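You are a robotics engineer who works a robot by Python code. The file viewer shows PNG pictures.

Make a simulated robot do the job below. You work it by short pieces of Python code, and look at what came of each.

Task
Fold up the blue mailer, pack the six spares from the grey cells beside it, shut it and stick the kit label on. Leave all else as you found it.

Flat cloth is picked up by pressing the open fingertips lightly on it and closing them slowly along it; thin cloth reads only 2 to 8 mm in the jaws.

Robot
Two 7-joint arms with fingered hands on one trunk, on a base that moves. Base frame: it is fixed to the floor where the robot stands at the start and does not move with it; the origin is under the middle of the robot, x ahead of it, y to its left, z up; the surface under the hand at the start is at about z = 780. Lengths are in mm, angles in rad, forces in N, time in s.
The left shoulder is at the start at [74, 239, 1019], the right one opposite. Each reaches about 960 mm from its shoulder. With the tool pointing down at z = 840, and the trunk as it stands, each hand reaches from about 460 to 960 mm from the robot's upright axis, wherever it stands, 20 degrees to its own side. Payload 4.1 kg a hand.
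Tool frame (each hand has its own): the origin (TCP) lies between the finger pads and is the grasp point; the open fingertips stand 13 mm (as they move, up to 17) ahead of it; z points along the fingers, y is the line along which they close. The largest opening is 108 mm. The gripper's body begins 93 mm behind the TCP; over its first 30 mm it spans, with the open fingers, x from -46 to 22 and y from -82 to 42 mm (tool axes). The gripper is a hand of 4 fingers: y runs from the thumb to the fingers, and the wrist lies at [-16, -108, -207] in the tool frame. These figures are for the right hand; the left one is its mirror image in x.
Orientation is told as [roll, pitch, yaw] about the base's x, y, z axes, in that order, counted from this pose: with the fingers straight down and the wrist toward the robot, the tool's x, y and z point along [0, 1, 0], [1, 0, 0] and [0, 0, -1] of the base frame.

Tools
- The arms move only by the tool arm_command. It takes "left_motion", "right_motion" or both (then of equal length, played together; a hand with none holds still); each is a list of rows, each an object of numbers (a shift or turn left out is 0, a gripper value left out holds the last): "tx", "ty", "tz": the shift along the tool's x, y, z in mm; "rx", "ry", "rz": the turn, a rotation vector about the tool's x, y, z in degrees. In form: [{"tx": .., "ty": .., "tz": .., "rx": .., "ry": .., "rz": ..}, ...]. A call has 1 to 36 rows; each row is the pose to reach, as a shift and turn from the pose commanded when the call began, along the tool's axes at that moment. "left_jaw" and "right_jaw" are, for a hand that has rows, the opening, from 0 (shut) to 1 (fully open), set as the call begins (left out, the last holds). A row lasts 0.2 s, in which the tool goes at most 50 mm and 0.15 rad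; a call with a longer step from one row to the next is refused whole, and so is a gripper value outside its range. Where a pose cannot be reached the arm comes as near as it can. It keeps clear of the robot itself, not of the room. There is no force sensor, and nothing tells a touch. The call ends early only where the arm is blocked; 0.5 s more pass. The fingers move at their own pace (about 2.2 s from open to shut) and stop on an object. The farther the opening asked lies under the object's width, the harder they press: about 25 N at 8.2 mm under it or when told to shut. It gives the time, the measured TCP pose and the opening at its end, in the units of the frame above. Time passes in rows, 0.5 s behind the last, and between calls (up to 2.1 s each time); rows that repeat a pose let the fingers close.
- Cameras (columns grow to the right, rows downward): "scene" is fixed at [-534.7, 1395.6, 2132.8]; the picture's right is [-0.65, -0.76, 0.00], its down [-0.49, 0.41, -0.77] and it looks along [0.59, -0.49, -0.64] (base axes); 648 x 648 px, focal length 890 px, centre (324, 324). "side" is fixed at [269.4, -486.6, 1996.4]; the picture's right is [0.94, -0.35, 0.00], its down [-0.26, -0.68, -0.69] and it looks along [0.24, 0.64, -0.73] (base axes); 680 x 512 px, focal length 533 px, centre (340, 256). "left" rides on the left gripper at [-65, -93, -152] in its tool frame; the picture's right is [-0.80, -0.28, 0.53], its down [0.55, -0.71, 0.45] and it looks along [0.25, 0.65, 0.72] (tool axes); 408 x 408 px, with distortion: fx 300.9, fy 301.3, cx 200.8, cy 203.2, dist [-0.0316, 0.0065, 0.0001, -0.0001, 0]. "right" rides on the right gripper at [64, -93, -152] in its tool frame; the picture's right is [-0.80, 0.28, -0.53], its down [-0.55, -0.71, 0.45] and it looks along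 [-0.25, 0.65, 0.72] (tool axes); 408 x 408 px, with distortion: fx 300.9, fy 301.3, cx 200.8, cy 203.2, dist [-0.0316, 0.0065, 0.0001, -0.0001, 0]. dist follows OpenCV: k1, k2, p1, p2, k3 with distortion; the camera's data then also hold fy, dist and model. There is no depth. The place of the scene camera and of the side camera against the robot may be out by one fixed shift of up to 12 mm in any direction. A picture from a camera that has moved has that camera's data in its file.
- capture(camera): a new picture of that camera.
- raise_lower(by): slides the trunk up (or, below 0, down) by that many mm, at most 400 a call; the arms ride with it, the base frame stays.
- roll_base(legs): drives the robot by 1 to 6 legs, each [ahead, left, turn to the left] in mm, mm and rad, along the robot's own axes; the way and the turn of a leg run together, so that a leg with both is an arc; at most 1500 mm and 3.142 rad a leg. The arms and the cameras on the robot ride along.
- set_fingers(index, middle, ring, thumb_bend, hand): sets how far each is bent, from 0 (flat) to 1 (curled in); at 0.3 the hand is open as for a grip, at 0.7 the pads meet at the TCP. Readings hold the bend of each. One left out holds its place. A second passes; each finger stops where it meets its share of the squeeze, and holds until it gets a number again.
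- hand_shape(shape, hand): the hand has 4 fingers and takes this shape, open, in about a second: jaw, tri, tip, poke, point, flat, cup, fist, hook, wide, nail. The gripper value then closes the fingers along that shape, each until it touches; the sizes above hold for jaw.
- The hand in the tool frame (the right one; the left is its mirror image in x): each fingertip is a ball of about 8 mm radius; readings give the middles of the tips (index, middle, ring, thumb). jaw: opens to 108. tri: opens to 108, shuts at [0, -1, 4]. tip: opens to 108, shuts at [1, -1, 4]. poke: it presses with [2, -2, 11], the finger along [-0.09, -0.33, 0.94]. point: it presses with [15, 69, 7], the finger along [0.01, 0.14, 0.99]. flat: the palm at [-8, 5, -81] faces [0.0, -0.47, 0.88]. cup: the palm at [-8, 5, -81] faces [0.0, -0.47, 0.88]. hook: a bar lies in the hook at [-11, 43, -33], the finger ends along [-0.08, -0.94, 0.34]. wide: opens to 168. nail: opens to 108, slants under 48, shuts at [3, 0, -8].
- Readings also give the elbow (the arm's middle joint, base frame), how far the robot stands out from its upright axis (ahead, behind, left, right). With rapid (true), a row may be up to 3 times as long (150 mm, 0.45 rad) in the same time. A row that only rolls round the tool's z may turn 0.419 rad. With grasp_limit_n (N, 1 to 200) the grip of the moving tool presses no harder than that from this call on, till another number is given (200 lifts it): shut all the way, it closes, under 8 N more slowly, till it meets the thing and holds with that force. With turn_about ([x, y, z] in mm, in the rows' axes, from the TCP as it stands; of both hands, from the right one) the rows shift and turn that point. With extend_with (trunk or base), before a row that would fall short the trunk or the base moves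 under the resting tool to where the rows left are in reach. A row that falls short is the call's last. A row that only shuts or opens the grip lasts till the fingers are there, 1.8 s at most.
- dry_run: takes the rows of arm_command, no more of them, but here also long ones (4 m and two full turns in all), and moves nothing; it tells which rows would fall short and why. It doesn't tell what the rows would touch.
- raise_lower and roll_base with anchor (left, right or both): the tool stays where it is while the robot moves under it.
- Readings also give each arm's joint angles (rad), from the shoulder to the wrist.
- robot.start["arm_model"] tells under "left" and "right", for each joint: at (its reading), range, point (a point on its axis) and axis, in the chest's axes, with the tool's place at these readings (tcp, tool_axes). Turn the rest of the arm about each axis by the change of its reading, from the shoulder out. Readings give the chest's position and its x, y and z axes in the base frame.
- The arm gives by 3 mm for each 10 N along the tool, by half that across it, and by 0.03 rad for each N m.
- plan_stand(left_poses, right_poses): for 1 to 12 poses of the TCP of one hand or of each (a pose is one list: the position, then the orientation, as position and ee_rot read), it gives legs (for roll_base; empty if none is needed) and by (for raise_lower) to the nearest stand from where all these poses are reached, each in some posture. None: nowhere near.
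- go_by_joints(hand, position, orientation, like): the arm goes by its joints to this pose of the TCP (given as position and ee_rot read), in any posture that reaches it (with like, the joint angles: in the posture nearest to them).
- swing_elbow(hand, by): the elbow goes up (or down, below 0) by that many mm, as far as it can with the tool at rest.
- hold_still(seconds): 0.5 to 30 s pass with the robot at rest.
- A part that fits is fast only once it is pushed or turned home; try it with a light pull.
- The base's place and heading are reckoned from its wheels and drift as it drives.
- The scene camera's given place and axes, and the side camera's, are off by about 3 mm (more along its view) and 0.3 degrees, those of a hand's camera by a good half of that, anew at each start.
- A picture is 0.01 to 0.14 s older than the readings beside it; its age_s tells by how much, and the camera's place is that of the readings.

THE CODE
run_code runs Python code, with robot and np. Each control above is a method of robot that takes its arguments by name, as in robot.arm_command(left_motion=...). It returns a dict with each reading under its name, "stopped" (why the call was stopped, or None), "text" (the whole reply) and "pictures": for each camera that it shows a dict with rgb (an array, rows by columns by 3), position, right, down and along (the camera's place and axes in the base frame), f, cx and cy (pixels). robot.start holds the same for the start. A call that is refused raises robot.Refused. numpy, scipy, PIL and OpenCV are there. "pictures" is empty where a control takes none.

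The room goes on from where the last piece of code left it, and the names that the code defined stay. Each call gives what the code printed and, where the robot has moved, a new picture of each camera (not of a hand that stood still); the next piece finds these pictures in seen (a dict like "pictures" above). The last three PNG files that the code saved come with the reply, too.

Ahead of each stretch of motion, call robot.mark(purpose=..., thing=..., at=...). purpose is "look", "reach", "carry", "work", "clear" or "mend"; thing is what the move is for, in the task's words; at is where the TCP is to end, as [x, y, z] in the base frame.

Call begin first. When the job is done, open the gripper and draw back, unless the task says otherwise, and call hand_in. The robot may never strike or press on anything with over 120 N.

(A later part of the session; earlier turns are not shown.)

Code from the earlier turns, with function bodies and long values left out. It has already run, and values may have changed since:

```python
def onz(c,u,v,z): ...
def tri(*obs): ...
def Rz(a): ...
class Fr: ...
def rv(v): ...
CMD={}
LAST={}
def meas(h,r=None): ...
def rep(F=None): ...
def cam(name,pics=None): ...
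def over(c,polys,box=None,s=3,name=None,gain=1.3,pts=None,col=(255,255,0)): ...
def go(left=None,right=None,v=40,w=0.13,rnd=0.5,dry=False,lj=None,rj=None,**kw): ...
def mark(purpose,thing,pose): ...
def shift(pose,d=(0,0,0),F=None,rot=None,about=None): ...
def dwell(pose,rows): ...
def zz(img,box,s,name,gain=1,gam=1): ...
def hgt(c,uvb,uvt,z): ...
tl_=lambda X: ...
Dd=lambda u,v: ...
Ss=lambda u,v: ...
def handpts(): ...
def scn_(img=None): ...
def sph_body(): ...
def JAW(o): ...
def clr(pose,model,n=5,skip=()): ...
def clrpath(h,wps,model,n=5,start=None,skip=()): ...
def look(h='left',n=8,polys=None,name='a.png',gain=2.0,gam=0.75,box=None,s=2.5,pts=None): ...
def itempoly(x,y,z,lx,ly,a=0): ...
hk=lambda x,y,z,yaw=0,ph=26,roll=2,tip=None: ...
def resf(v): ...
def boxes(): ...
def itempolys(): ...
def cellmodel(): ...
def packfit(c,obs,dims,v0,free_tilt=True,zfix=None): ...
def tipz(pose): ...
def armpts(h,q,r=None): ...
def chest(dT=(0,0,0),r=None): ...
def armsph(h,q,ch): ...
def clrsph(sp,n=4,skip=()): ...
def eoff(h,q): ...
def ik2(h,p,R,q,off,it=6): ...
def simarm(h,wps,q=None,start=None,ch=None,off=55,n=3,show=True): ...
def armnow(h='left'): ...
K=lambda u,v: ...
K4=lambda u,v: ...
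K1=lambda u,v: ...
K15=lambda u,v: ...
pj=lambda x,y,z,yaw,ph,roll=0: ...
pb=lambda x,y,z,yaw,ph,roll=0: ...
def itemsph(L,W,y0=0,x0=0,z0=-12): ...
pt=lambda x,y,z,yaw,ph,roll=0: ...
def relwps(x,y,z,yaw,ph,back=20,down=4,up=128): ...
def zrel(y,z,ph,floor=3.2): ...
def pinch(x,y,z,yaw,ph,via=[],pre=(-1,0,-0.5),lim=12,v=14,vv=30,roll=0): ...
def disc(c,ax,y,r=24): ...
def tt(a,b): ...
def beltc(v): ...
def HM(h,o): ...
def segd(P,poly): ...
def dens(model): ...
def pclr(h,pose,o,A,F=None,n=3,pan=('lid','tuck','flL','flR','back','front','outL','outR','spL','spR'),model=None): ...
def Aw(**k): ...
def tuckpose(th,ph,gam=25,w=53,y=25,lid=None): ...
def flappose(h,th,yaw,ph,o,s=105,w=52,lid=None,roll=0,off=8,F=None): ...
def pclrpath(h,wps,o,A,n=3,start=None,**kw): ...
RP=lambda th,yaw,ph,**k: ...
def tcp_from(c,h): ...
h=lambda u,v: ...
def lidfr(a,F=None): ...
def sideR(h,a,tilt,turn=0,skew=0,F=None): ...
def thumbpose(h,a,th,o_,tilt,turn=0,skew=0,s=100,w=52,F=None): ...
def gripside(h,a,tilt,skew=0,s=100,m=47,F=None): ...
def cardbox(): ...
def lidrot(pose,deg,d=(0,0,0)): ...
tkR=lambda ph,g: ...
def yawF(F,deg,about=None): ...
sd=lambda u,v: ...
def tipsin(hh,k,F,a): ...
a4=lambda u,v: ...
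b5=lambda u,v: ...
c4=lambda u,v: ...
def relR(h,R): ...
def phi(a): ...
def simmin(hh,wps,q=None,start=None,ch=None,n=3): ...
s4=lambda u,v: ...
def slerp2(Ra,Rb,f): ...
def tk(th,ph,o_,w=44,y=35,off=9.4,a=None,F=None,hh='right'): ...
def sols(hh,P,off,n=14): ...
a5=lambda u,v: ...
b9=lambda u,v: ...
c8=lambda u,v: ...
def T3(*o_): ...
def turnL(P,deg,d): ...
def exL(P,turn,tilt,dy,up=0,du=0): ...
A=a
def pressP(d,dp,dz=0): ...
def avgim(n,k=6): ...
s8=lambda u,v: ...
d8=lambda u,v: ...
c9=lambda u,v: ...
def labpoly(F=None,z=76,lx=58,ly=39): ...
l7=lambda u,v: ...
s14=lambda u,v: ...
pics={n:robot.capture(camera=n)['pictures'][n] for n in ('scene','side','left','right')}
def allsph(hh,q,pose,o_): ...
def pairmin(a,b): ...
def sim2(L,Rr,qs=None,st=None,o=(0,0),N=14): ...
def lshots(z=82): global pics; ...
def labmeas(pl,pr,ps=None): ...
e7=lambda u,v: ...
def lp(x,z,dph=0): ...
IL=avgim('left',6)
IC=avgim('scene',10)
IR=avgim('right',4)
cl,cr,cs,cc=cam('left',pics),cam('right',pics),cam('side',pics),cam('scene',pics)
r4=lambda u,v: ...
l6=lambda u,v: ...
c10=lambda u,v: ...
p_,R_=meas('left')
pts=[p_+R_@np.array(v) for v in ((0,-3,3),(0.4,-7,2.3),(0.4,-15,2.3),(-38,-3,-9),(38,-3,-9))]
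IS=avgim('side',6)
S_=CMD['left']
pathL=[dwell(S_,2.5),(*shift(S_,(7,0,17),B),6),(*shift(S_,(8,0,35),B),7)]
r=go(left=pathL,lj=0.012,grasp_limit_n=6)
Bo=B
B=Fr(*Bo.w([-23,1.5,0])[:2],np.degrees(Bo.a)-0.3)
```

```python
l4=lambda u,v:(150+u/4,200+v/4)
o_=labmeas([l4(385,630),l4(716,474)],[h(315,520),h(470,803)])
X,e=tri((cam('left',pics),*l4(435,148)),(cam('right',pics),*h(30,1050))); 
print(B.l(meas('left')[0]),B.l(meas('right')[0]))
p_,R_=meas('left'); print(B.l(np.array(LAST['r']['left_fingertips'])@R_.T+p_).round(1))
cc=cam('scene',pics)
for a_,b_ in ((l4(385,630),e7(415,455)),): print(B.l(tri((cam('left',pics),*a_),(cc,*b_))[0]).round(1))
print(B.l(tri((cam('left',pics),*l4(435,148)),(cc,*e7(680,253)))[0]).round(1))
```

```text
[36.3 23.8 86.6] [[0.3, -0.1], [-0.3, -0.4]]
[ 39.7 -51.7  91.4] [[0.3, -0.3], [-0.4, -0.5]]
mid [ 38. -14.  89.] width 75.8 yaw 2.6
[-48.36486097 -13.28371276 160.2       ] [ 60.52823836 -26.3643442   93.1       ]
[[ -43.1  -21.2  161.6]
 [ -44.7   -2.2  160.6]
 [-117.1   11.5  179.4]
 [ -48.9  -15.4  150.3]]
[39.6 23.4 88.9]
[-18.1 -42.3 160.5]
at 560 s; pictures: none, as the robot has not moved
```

```python
S_=CMD['left']; pin=B.w([-46,-13.5,155.5])
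Sc=shift(S_,rot=(3.4,0,-2.5),F=B,about=pin)
def lp(x,z,dph=0,dy=-7.6): return shift(shift(Sc,rot=(0,dph,0),F=B,about=pin),(x+46,dy,z-155.5),B)
pathL=[(*lp(-45,162,0,-2),2.2),(*lp(-22,159),10),(*lp(-20.5,148),5),(*lp(-29.5,135),7),(*lp(-36.5,121.5),7),(*lp(-41.5,108),6)]
RW=pb(62,-92,135,40,5)
pathR=[(*pb(66,-30,104,40,4),10),(*pb(68,-70,128,40,5),24),RW,dwell(RW,10)]
sim2(pathL,pathR,o=(0,0.1),N=20)
Pm=shift(pathL[-1][:2],(1.3,0.9,0.5),B); print(B.l(Pm[0]),pclr('left',Pm,0,A,pan=('lid','front')))
mark('mend','kit label',pathL[-1])
r=go(left=pathL,right=pathR,w=0.06)
rep(B); lshots()
zz(pics['left']['rgb'],(150,200,408,408),4,'b.png',1.5,0.7)
```

```text
pair (16, 'prox', 'cam') end (97, 'idx', 'thi') env (117.6, 'table', 'wcap') {'left': [0.03, 0.25, -0.83, 2.02, 1.6, 1.01, -1.7], 'right': [0.86, 0.49, -0.9, 1.73, 0.75, -1.1, 0.37]}
[-43.86216265 -20.99380362 112.69980574] [(6.4, 'front', 'thi+'), (9.9, 'lid', 'thi')]
t 564.2 stopped None base [-7.5, 71.5, 0.173] chest z 1243.4
left tcp [-45.3 -21.3 110.6] err [-0.1  0.6 -1.6] [-0.1 -0.  -0. ] gap 0.1 bend [0.7, 0.71, 1.0, 0.68] 
   tips [[-40.3, -29.5, 111.6], [-40.8, -12.6, 112.4], [-113.9, 5.3, 130.0], [-45.8, -22.8, 100.6]] 
   q [0.024, 0.25, -0.841, 2.019, 1.592, 1.021, -1.693]
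right tcp [ 61.7 -92.3 133.7] err [-0.3 -0.3 -1.3] [-0.2  0.1 -0. ] gap 10.3 bend [0.67, 0.67, 0.67, 0.66] 
   tips [[66.3, -77.5, 130.8], [77.4, -91.4, 131.1], [88.5, -106.2, 134.4], [51.3, -101.9, 129.4]] 
   q [0.862, 0.497, -0.911, 1.738, 0.745, -1.096, 0.382]
at 564 s; pictures: scene, right, left, side, a.png, c.png, b.png
```

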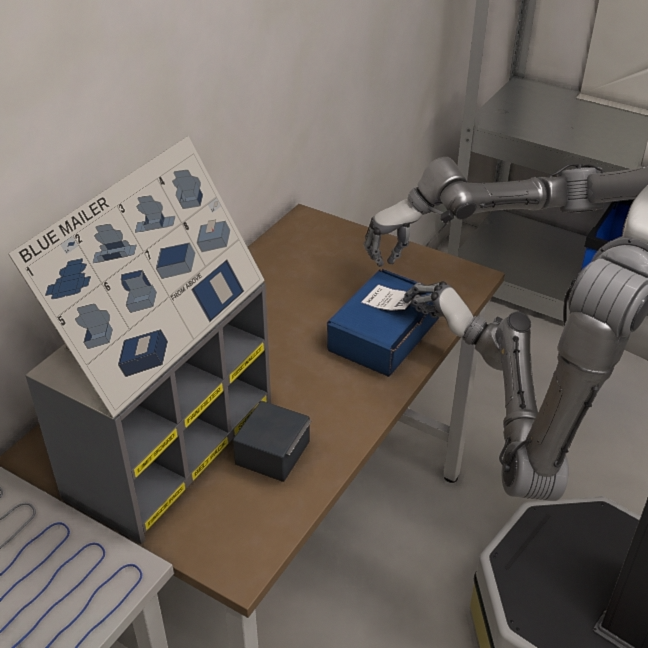

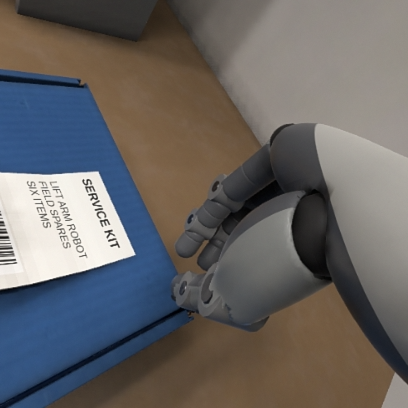

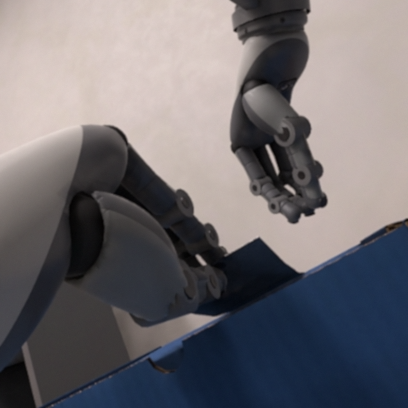

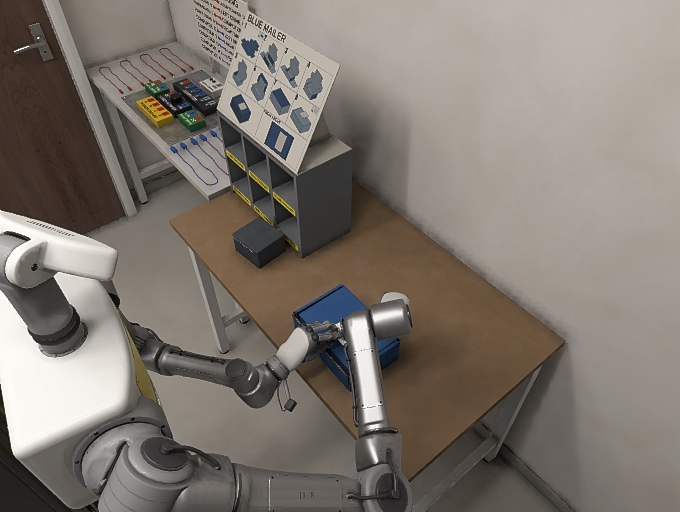

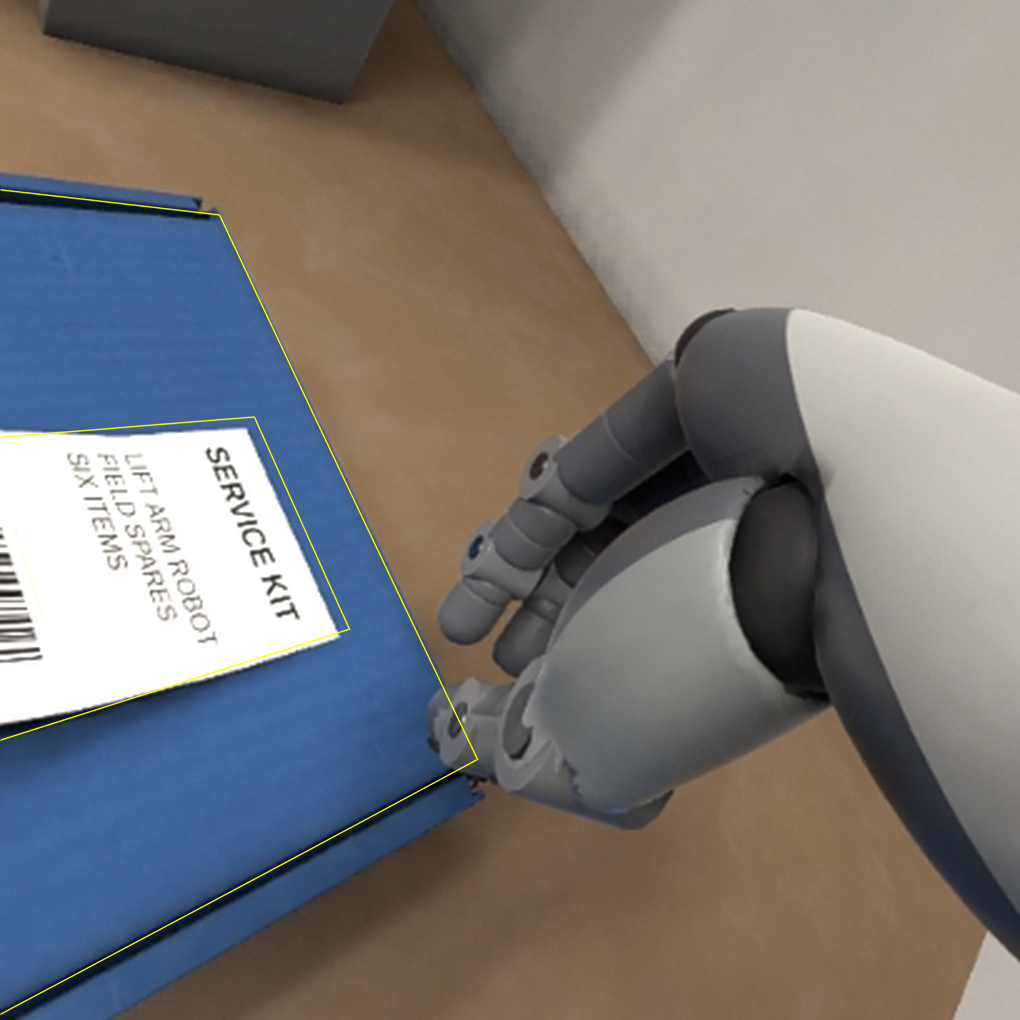

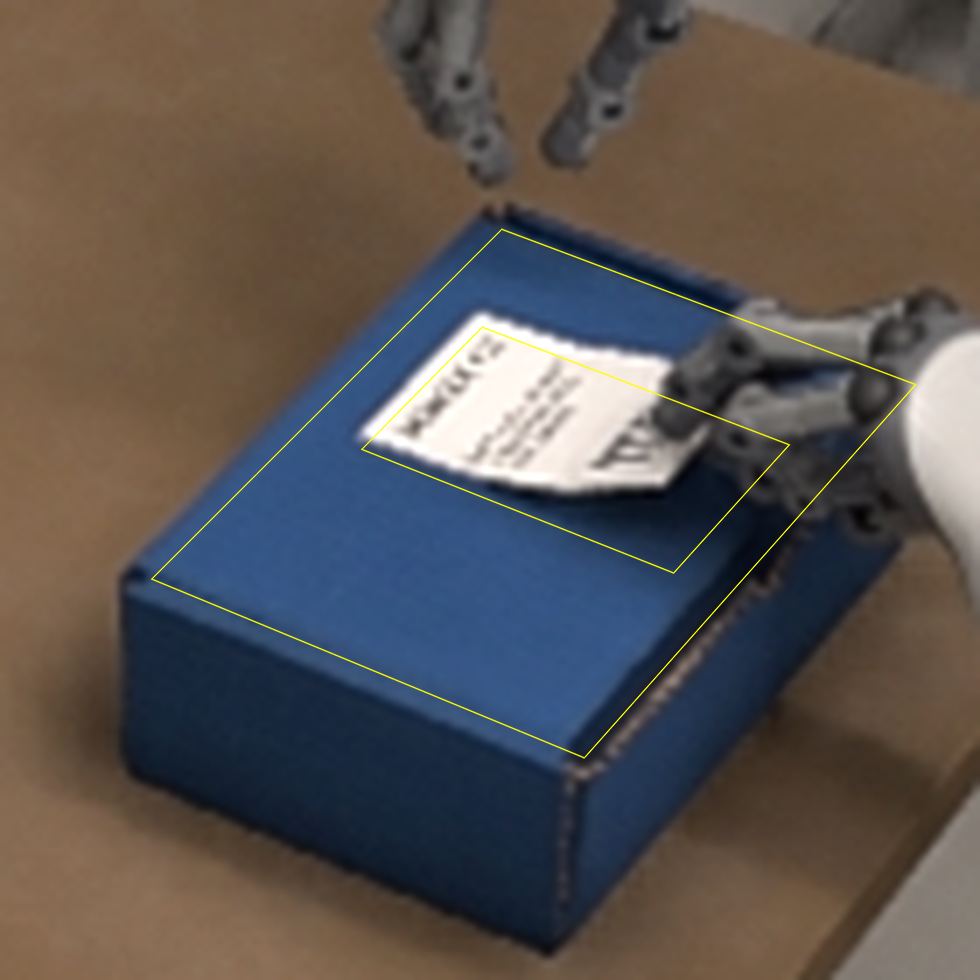

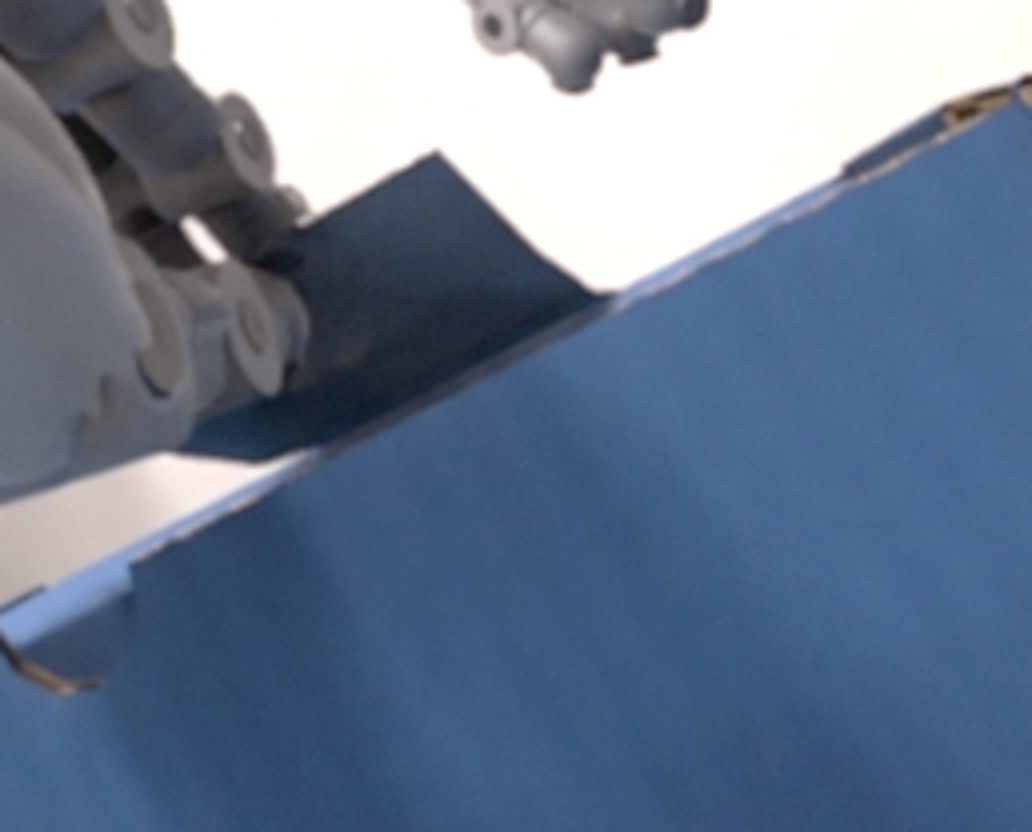

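```python
cr=cam('right',pics)
for uv in ((247,429),(339,635)): print(B.l(onz(cr,*h(*uv),861.5)).round(1))
PR=pb(33,-26,89.5,40,4)
pathR=[pb(40,-45,120,40,5),(*pb(33,-26,102,40,4),16),(*PR,6)]
sim2(None,pathR,o=(0,0.1))
mark('work','kit label',PR)
r=go(right=pathR,v=26); rep(B); assert not r['stopped']
S_=CMD['left']; P=shift(S_,(1.5,0,4.5),B)
mark('clear','kit label',P)
t0=r['clock']
r=go(left=[(*P,1.5),dwell(P,1)],lj=0.16,rnd=0); rep(B); print(r['left_fingertips'])
lshots()
zz(pics['left']['rgb'],(150,200,408,408),4,'b.png',1.5,0.7)
```

```text
[59.  13.8 81.5]
[ 59.3 -60.8  81.5]
pair (24, 'idx', 'thm') end (24, 'idx', 'thm') env (117.6, 'table', 'wcap') {'left': [0.03, 0.25, -0.84, 2.02, 1.6, 1.02, -1.69], 'right': [0.82, 0.36, -1.0, 1.69, 0.58, -1.1, 0.47]}
t 566.5 stopped None base [-7.5, 71.5, 0.173] chest z 1243.0
left tcp [-45.5 -21.5 111.1] err [-0.4  0.4 -1.1] [-0.1 -0.  -0. ] gap 0.1 bend [0.7, 0.71, 1.0, 0.68] 
   tips [[-40.6, -29.6, 112.1], [-41.1, -12.7, 112.9], [-114.1, 5.1, 130.5], [-46.0, -23.0, 101.1]] 
   q [0.026, 0.248, -0.841, 2.018, 1.592, 1.021, -1.691]
right tcp [ 32.  -23.5  93.9] err [-1.   2.5  4.4] [ 0. -0. -0.] gap 10.0 bend [0.69, 0.67, 0.67, 0.66] 
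   tips [[34.6, -11.0, 91.5], [47.7, -22.6, 91.1], [58.8, -37.4, 94.4], [23.8, -28.7, 91.6]] 
   q [0.819, 0.36, -0.993, 1.707, 0.581, -1.11, 0.478]
t 568.0 stopped None base [-7.5, 71.6, 0.173] chest z 1244.2
left tcp [-44.  -20.6 116.7] err [-0.3  1.3 -0. ] [-0.1 -0.   0.2] gap 25.1 bend [0.64, 0.64, 0.96, 0.56] 
   tips [[-33.7, -28.7, 130.2], [-34.9, -10.5, 129.6], [-104.8, 4.8, 129.6], [-49.6, -19.4, 92.3]] 
   q [0.028, 0.25, -0.833, 2.032, 1.606, 1.016, -1.709]
right tcp [ 32.9 -22.7  93.5] err [-0.1  3.3  4. ] [ 0.2 -0.2  0.1] gap 9.2 bend [0.68, 0.67, 0.67, 0.67] 
   tips [[36.4, -9.1, 89.5], [49.0, -22.0, 90.0], [59.7, -36.6, 94.1], [24.4, -30.0, 90.0]] 
   q [0.819, 0.36, -0.991, 1.707, 0.579, -1.108, 0.478]
[[-8.8, 16.0, 4.7], [9.5, 15.6, 4.0], [26.5, -8.8, -61.1], [2.0, -24.7, 3.5]]
at 568 s; pictures: scene, right, left, side, a.png, c.png, b.png
```

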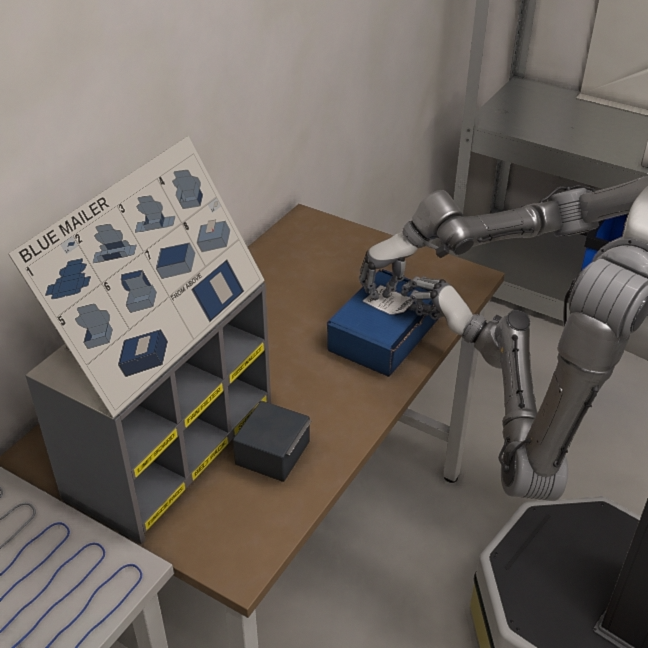

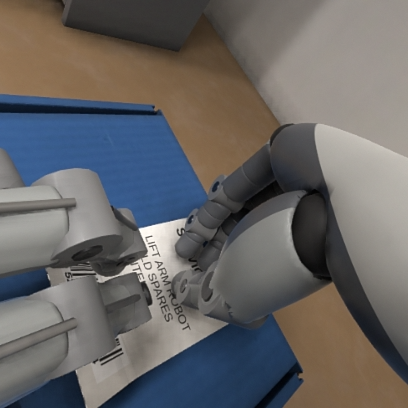

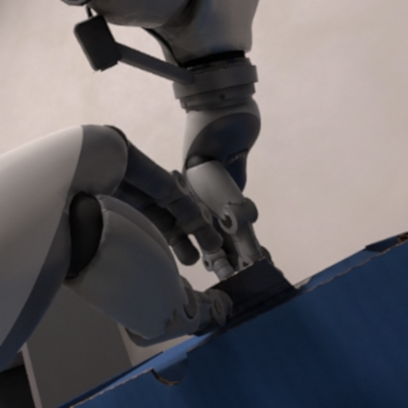

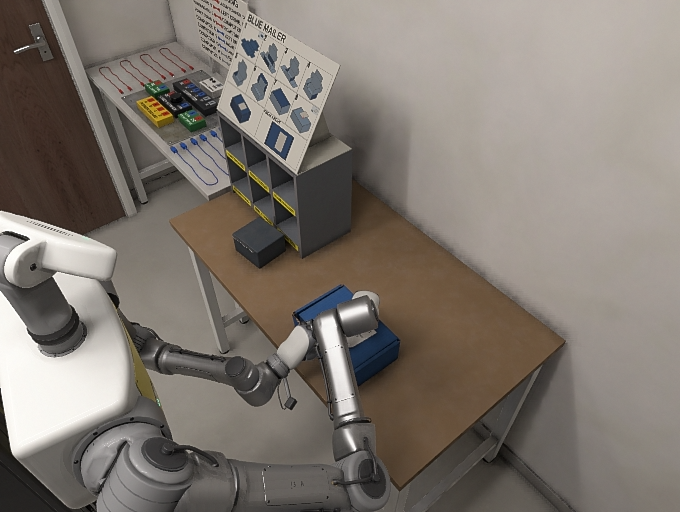

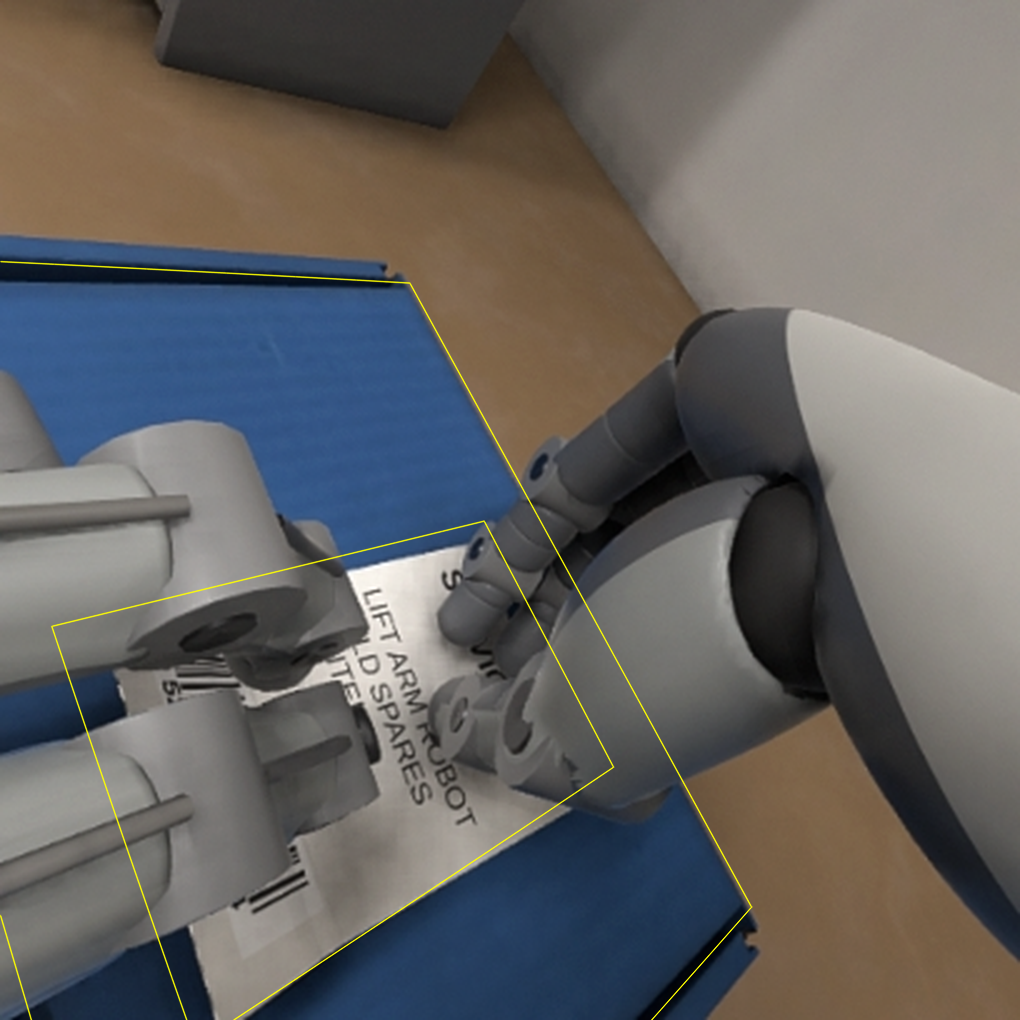

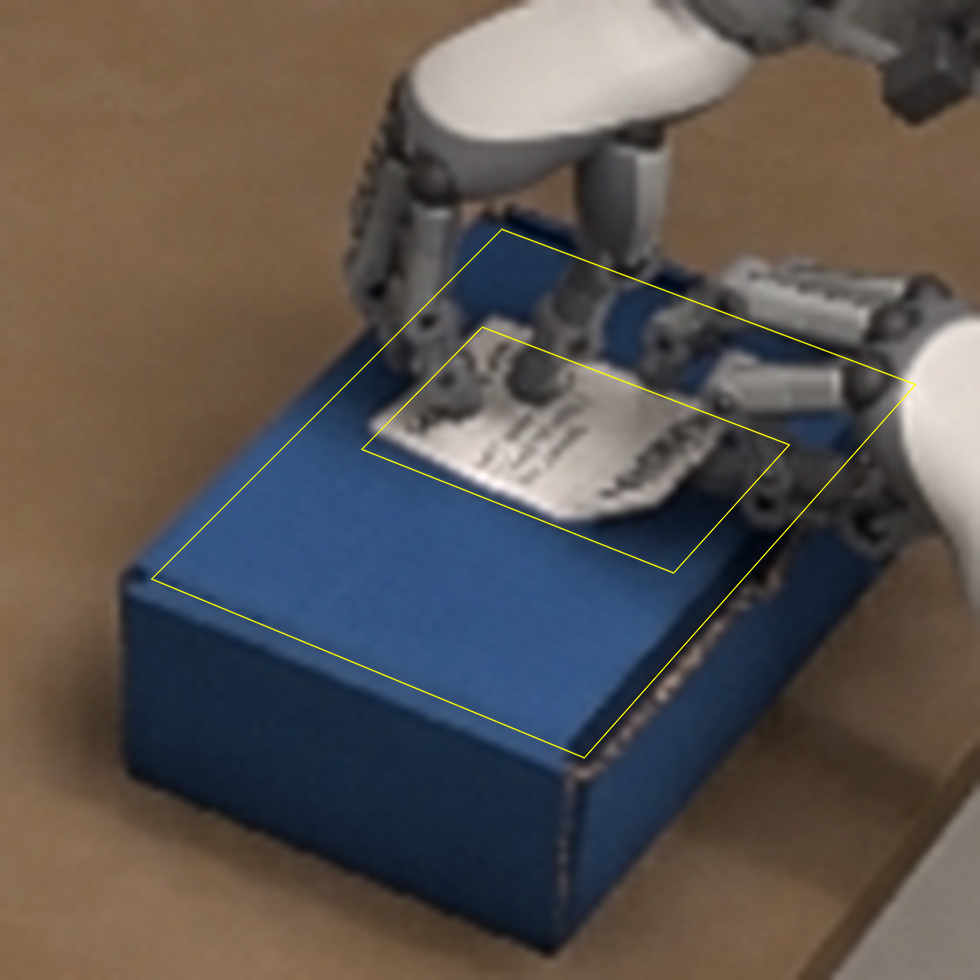

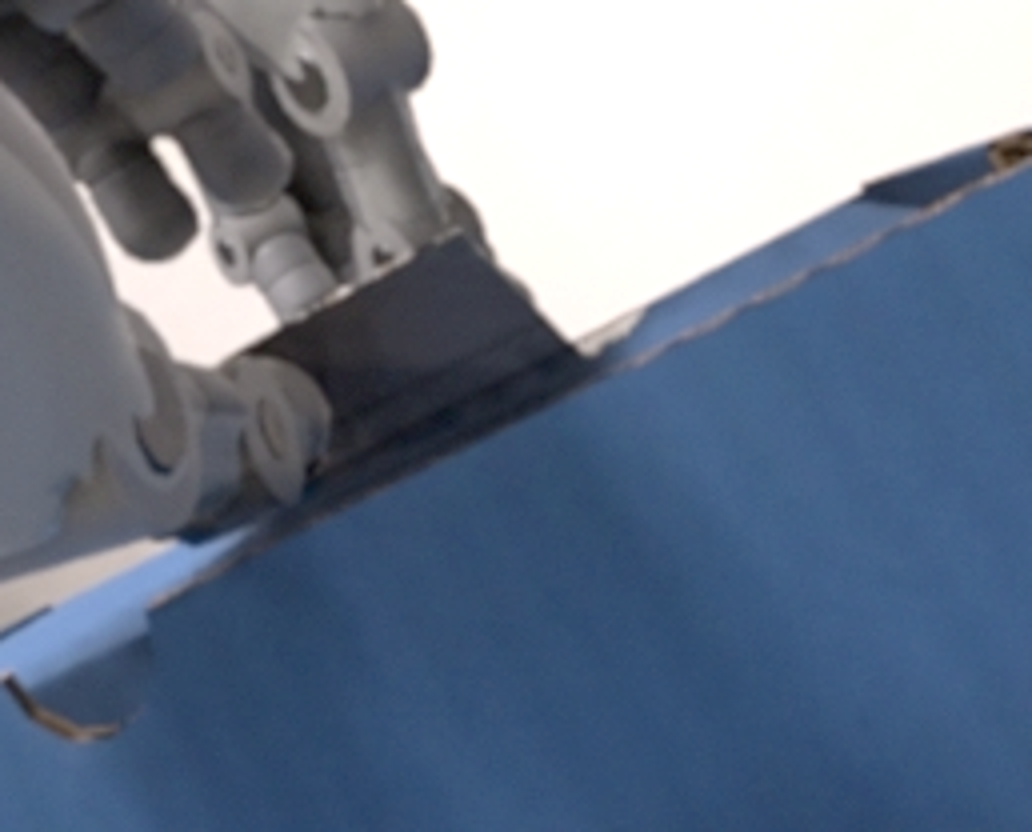

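```python
S_=CMD['left']; P=shift(S_,(-11,0,2),B)
mark('clear','kit label',P)
r=go(left=[(*P,4)],rnd=0.3); rep(B); print(r['left_fingertips'])
lshots()
zz(pics['left']['rgb'],(150,200,408,408),4,'b.png',1.5,0.7)
```

```text
t 569.8 stopped None base [-7.5, 71.5, 0.173] chest z 1244.2
left tcp [-52.8 -20.3 118. ] err [ 1.9  1.6 -0.7] [-0.1 -0.2  0.2] gap 19.3 bend [0.64, 0.64, 0.95, 0.64] 
   tips [[-42.5, -28.5, 131.5], [-43.7, -10.2, 130.9], [-112.7, 5.9, 131.1], [-57.3, -19.6, 95.9]] 
   q [0.01, 0.251, -0.846, 2.049, 1.59, 1.021, -1.714]
right tcp [ 30.9 -22.5  94.3] err [-2.1  3.5  4.8] [0.  0.2 0. ] gap 8.7 bend [0.68, 0.67, 0.67, 0.67] 
   tips [[34.4, -8.9, 90.3], [47.0, -21.8, 90.7], [57.7, -36.4, 94.7], [17.8, -32.9, 89.1]] 
   q [0.822, 0.36, -0.991, 1.71, 0.585, -1.115, 0.482]
[[-8.8, 16.0, 4.7], [9.5, 15.6, 4.0], [27.3, -8.1, -60.3], [1.4, -22.2, 3.6]]
at 570 s; pictures: scene, left, side, a.png, c.png, b.png
```

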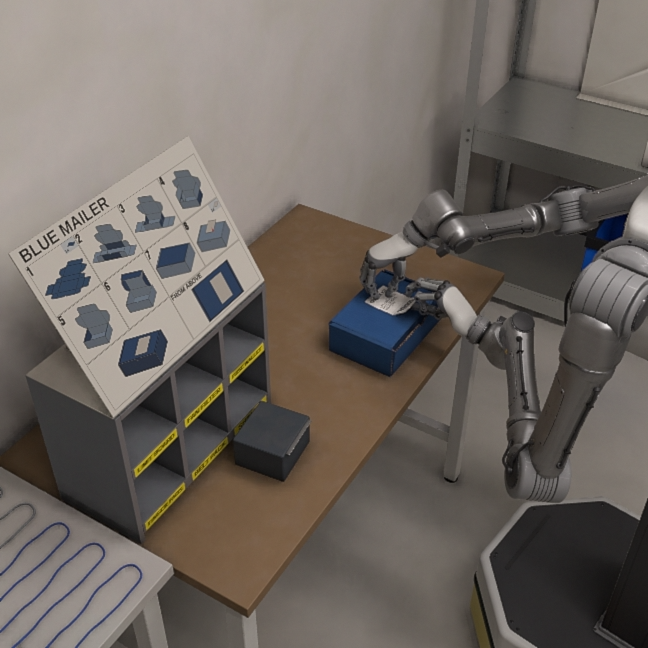

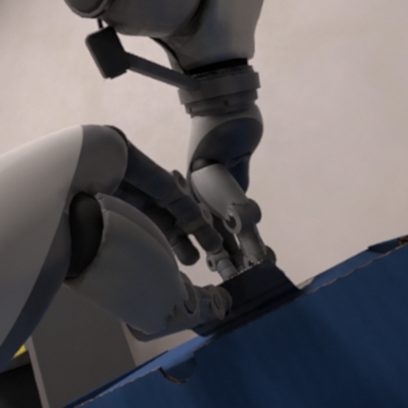

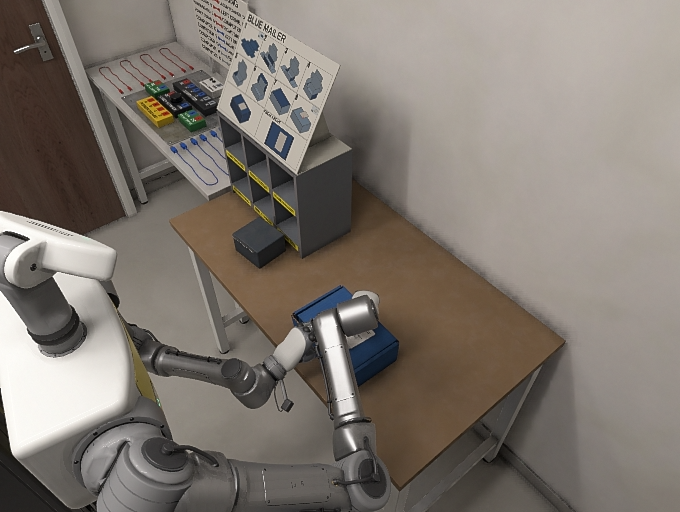

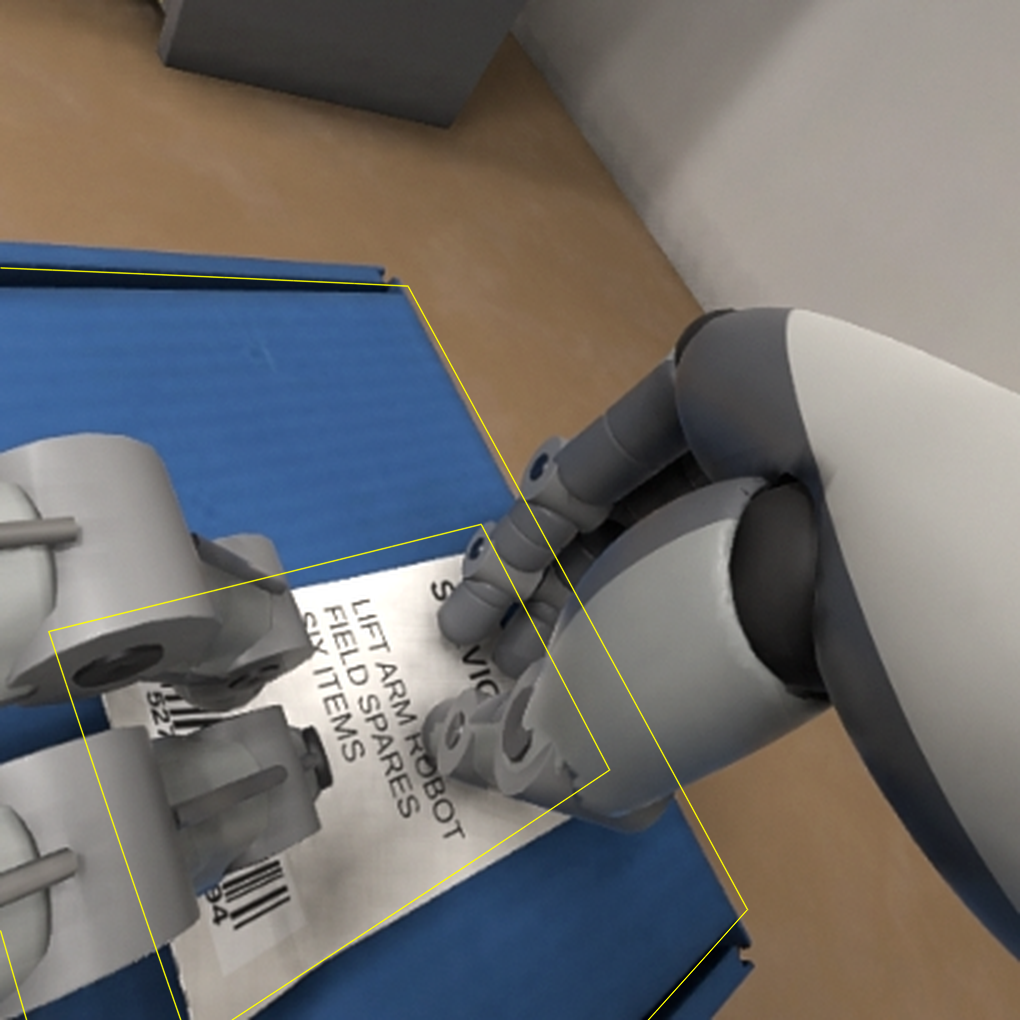

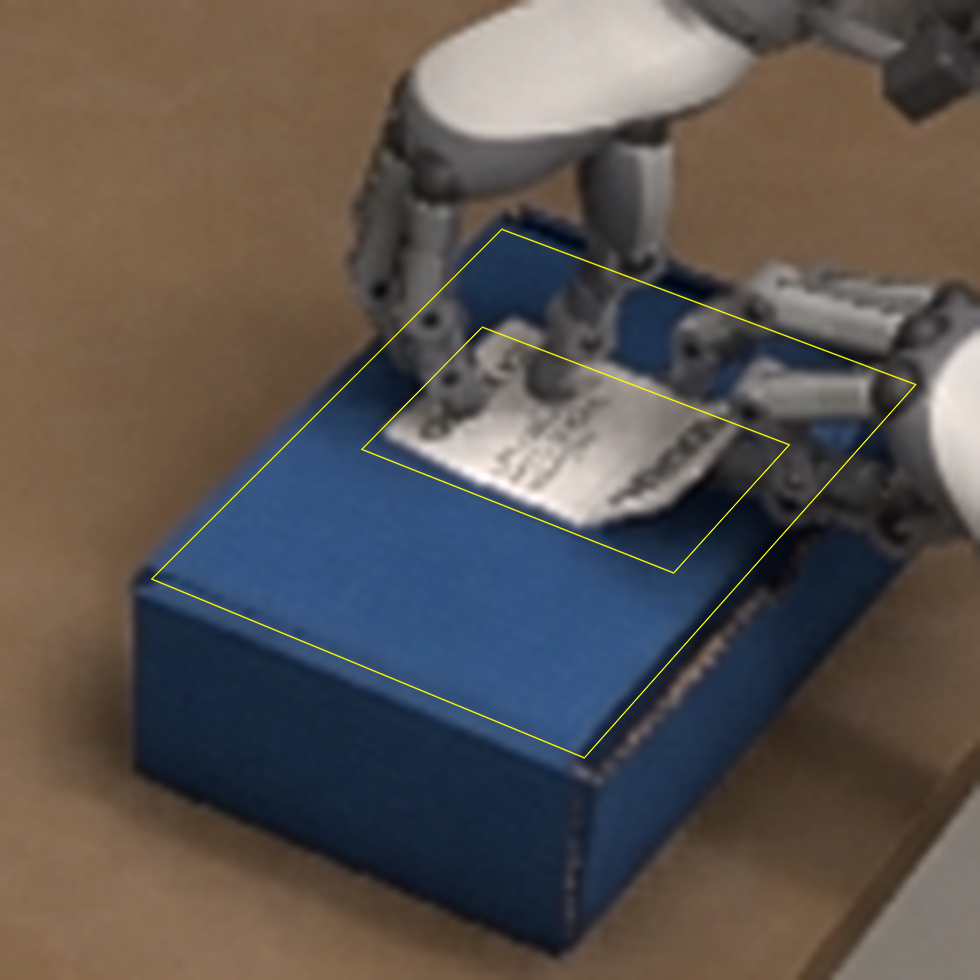

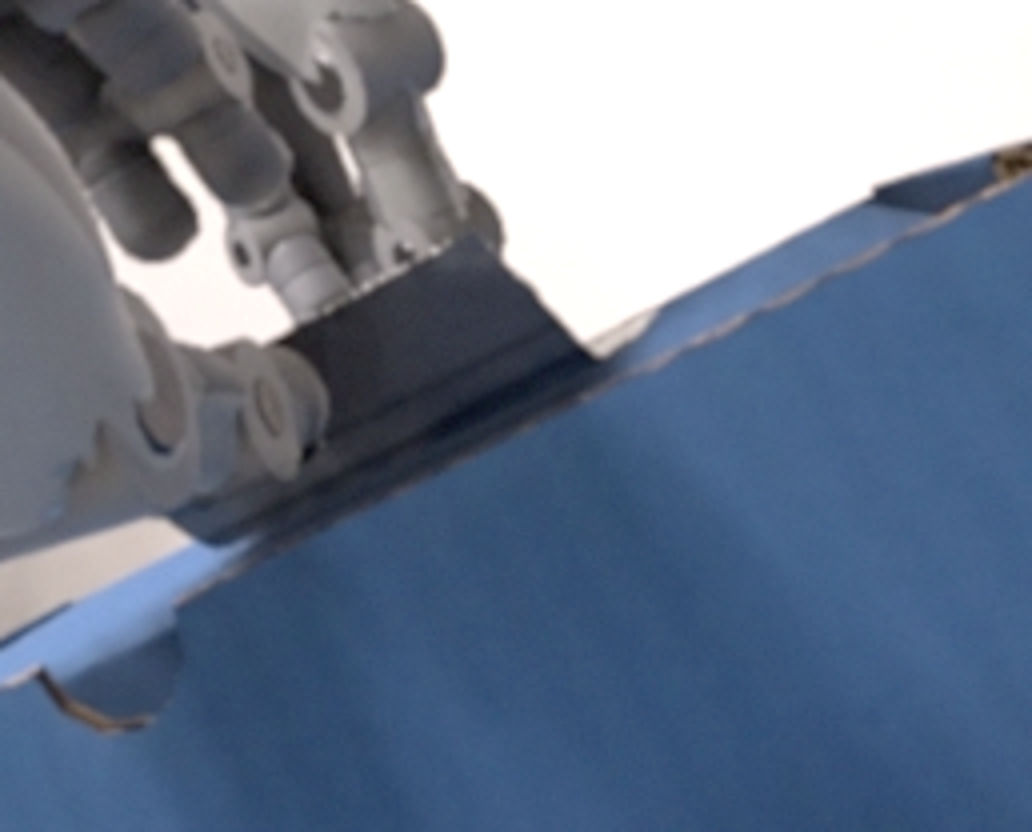

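```python
TN=np.array([0.3,-17.6,3]); S_=CMD['left']; C0=S_[0]+S_[1]@TN; print(B.l(C0),np.degrees(np.arccos(-S_[1][2,2])))
ph0=np.degrees(np.arccos(-S_[1][2,2])); EL=np.array([-0.3,1.3,0])
def thp(x,z,ph,y=-20):
    R=rv(B.R@np.radians([0,ph0-ph,0]))@S_[1]; return B.w(np.array([x,y,z])-EL)-R@TN,R
RP=pb(24,-24,89.5,85,4)
pathR=[(*pb(33,-26,101,40,4),7),pb(30,-28,110,62,4),(*pb(24,-24,103,85,4),),(*RP,6)]
pathL0=[(*thp(-55.5,95,ph0),2.5),dwell(thp(-55.5,95,ph0),8)]
qs,st=sim2(pathL0,pathR,o=(0.16,0.1))
pathL=[thp(-59,92,55),thp(-62.5,90.5,40),thp(-65,90,25)]
qs,st=sim2(pathL,None,qs,st,o=(0.16,0.1))
a=Aw(lid=95.5); Bs=Fr(*B.w([-5,0,0])[:2],np.degrees(B.a))
for P in pathL0[:1]+pathL: print(B.l(P[0]).round(),pclr('left',P[:2],0.16,a,Bs,pan=('lid','front')))
go(left=pathL0,right=pathR,dry=True);
```

```text
[-58.16410976 -22.13731427 101.19289127] 69.00804301298959
pair (26, 'idx', 'thm') end (43, 'mid', 'dip+') env (123.5, 'table', 'wcap') {'left': [0.01, 0.25, -0.84, 2.03, 1.59, 1.02, -1.69], 'right': [1.02, 0.42, -1.03, 1.48, 1.45, -1.02, -0.57]}
pair (28, 'pip', 'prox') end (28, 'pip', 'prox') env (123.7, 'table', 'wcap') {'left': [0.17, 0.17, -0.51, 2.21, 2.68, 1.42, -2.48], 'right': [1.02, 0.42, -1.03, 1.48, 1.45, -1.02, -0.57]}
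[-52. -21. 113.] [(2.3, 'front', 'thi+'), (5.7, 'lid', 'thi')]
[-51. -21. 108.] [(5.1, 'lid', 'tht'), (8.1, 'front', 'thi')]
[-51. -21. 104.] [(3.7, 'lid', 'tht'), (10.9, 'front', 'thi')]
[-50. -21. 100.] [(3.3, 'lid', 'tht'), (14.1, 'front', 'tht+')]
rows 14 every row is in reach
left fingertips at the last pose, as now bent (base frame): [[537.0, 229.0, 907.0], [532.0, 246.0, 906.0], [461.0, 242.0, 906.0], [521.0, 234.0, 871.0]]
right fingertips at the last pose, as now bent (base frame): [[589.0, 263.0, 865.0], [607.0, 267.0, 866.0], [624.0, 271.0, 870.0], [603.0, 237.0, 864.0]]
at 570 s; pictures: scene, side
```

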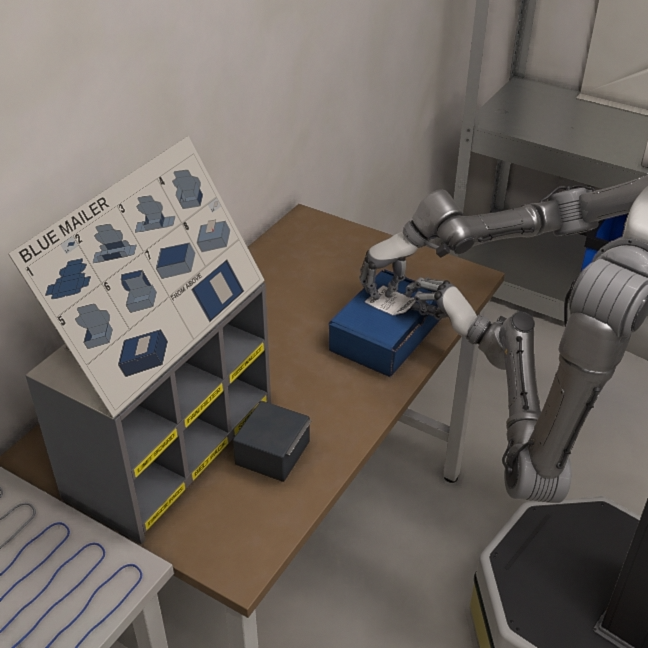

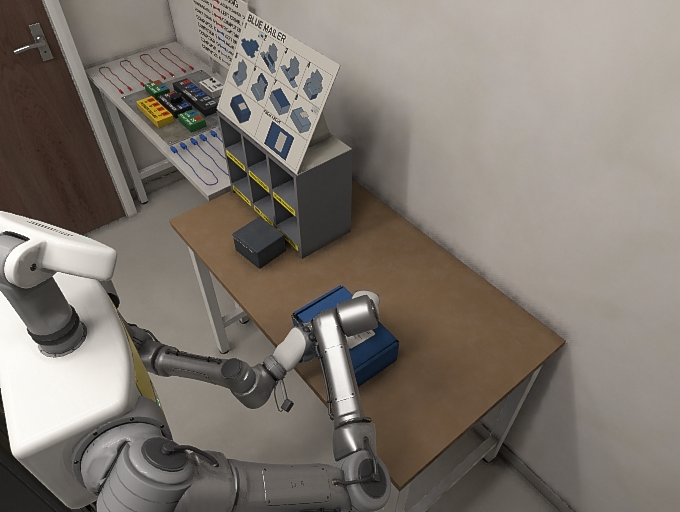

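```python
P0=thp(-55.5,94.5,63)
pathL0=[(*P0,3),dwell(P0,10)]
pathR=[dwell(CMD['right'],2.5),(*pb(33,-26,101,40,4),7),pb(30,-28,110,62,4),(*pb(24,-24,103,85,4),),(*RP,6)]
mark('mend','kit label',RP)
r=go(left=pathL0,right=pathR); rep(B); assert not r['stopped']
pathL=[thp(-59,92.3,53),thp(-62.5,91,40),thp(-65,90.5,26),(*thp(-72,90.5,25),3)]
mark('mend','kit label',pathL[-1])
r=go(left=pathL,w=0.11); rep(B); print(r['left_fingertips'])
lshots()
zz(pics['left']['rgb'],(150,200,408,408),4,'b.png',1.5,0.7)
```

```text
t 573.5 stopped None base [-7.5, 71.5, 0.173] chest z 1244.3
left tcp [-50.7 -18.9 111.8] err [-0.8  2.2  0.3] [ 0.1 -0.2 -0. ] gap 19.1 bend [0.64, 0.64, 0.95, 0.62] 
   tips [[-39.1, -27.1, 124.2], [-40.3, -8.8, 123.7], [-108.8, 7.5, 131.1], [-56.5, -18.2, 93.1]] 
   q [0.005, 0.248, -0.798, 2.1, 1.763, 1.0, -1.845]
right tcp [ 23.2 -24.2  93.2] err [-0.8 -0.2  3.7] [-0.3 -0.1 -0. ] gap 8.3 bend [0.68, 0.67, 0.67, 0.67] 
   tips [[16.2, -12.2, 89.1], [34.1, -12.4, 89.7], [52.0, -15.1, 93.7], [22.6, -35.9, 88.7]] 
   q [1.016, 0.422, -1.012, 1.501, 1.428, -1.038, -0.557]
t 576.2 stopped None base [-7.5, 71.5, 0.173] chest z 1244.1
left tcp [-56.5 -20.2 100.5] err [ 0.5  0.8 -0.2] [ 0.1 -0.2  0.1] gap 17.5 bend [0.64, 0.63, 0.95, 0.64] 
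   tips [[-39.7, -28.4, 103.1], [-40.4, -11.0, 103.9], [-90.5, 6.0, 151.6], [-70.6, -21.0, 90.1]] 
   q [0.201, 0.223, -0.565, 2.234, 2.681, 1.48, -2.417]
right tcp [ 23.1 -23.7  93.7] err [-0.9  0.3  4.2] [-0.3 -0.  -0. ] gap 6.2 bend [0.68, 0.67, 0.67, 0.68] 
   tips [[16.0, -11.6, 89.6], [34.0, -11.8, 90.1], [51.9, -14.6, 94.2], [21.3, -35.3, 88.8]] 
   q [1.016, 0.422, -1.014, 1.503, 1.428, -1.04, -0.555]
[[-8.8, 16.0, 4.7], [8.6, 16.4, 3.9], [27.3, -8.1, -60.3], [-0.3, -17.2, 3.4]]
at 576 s; pictures: scene, right, left, side, a.png, c.png, b.png
```

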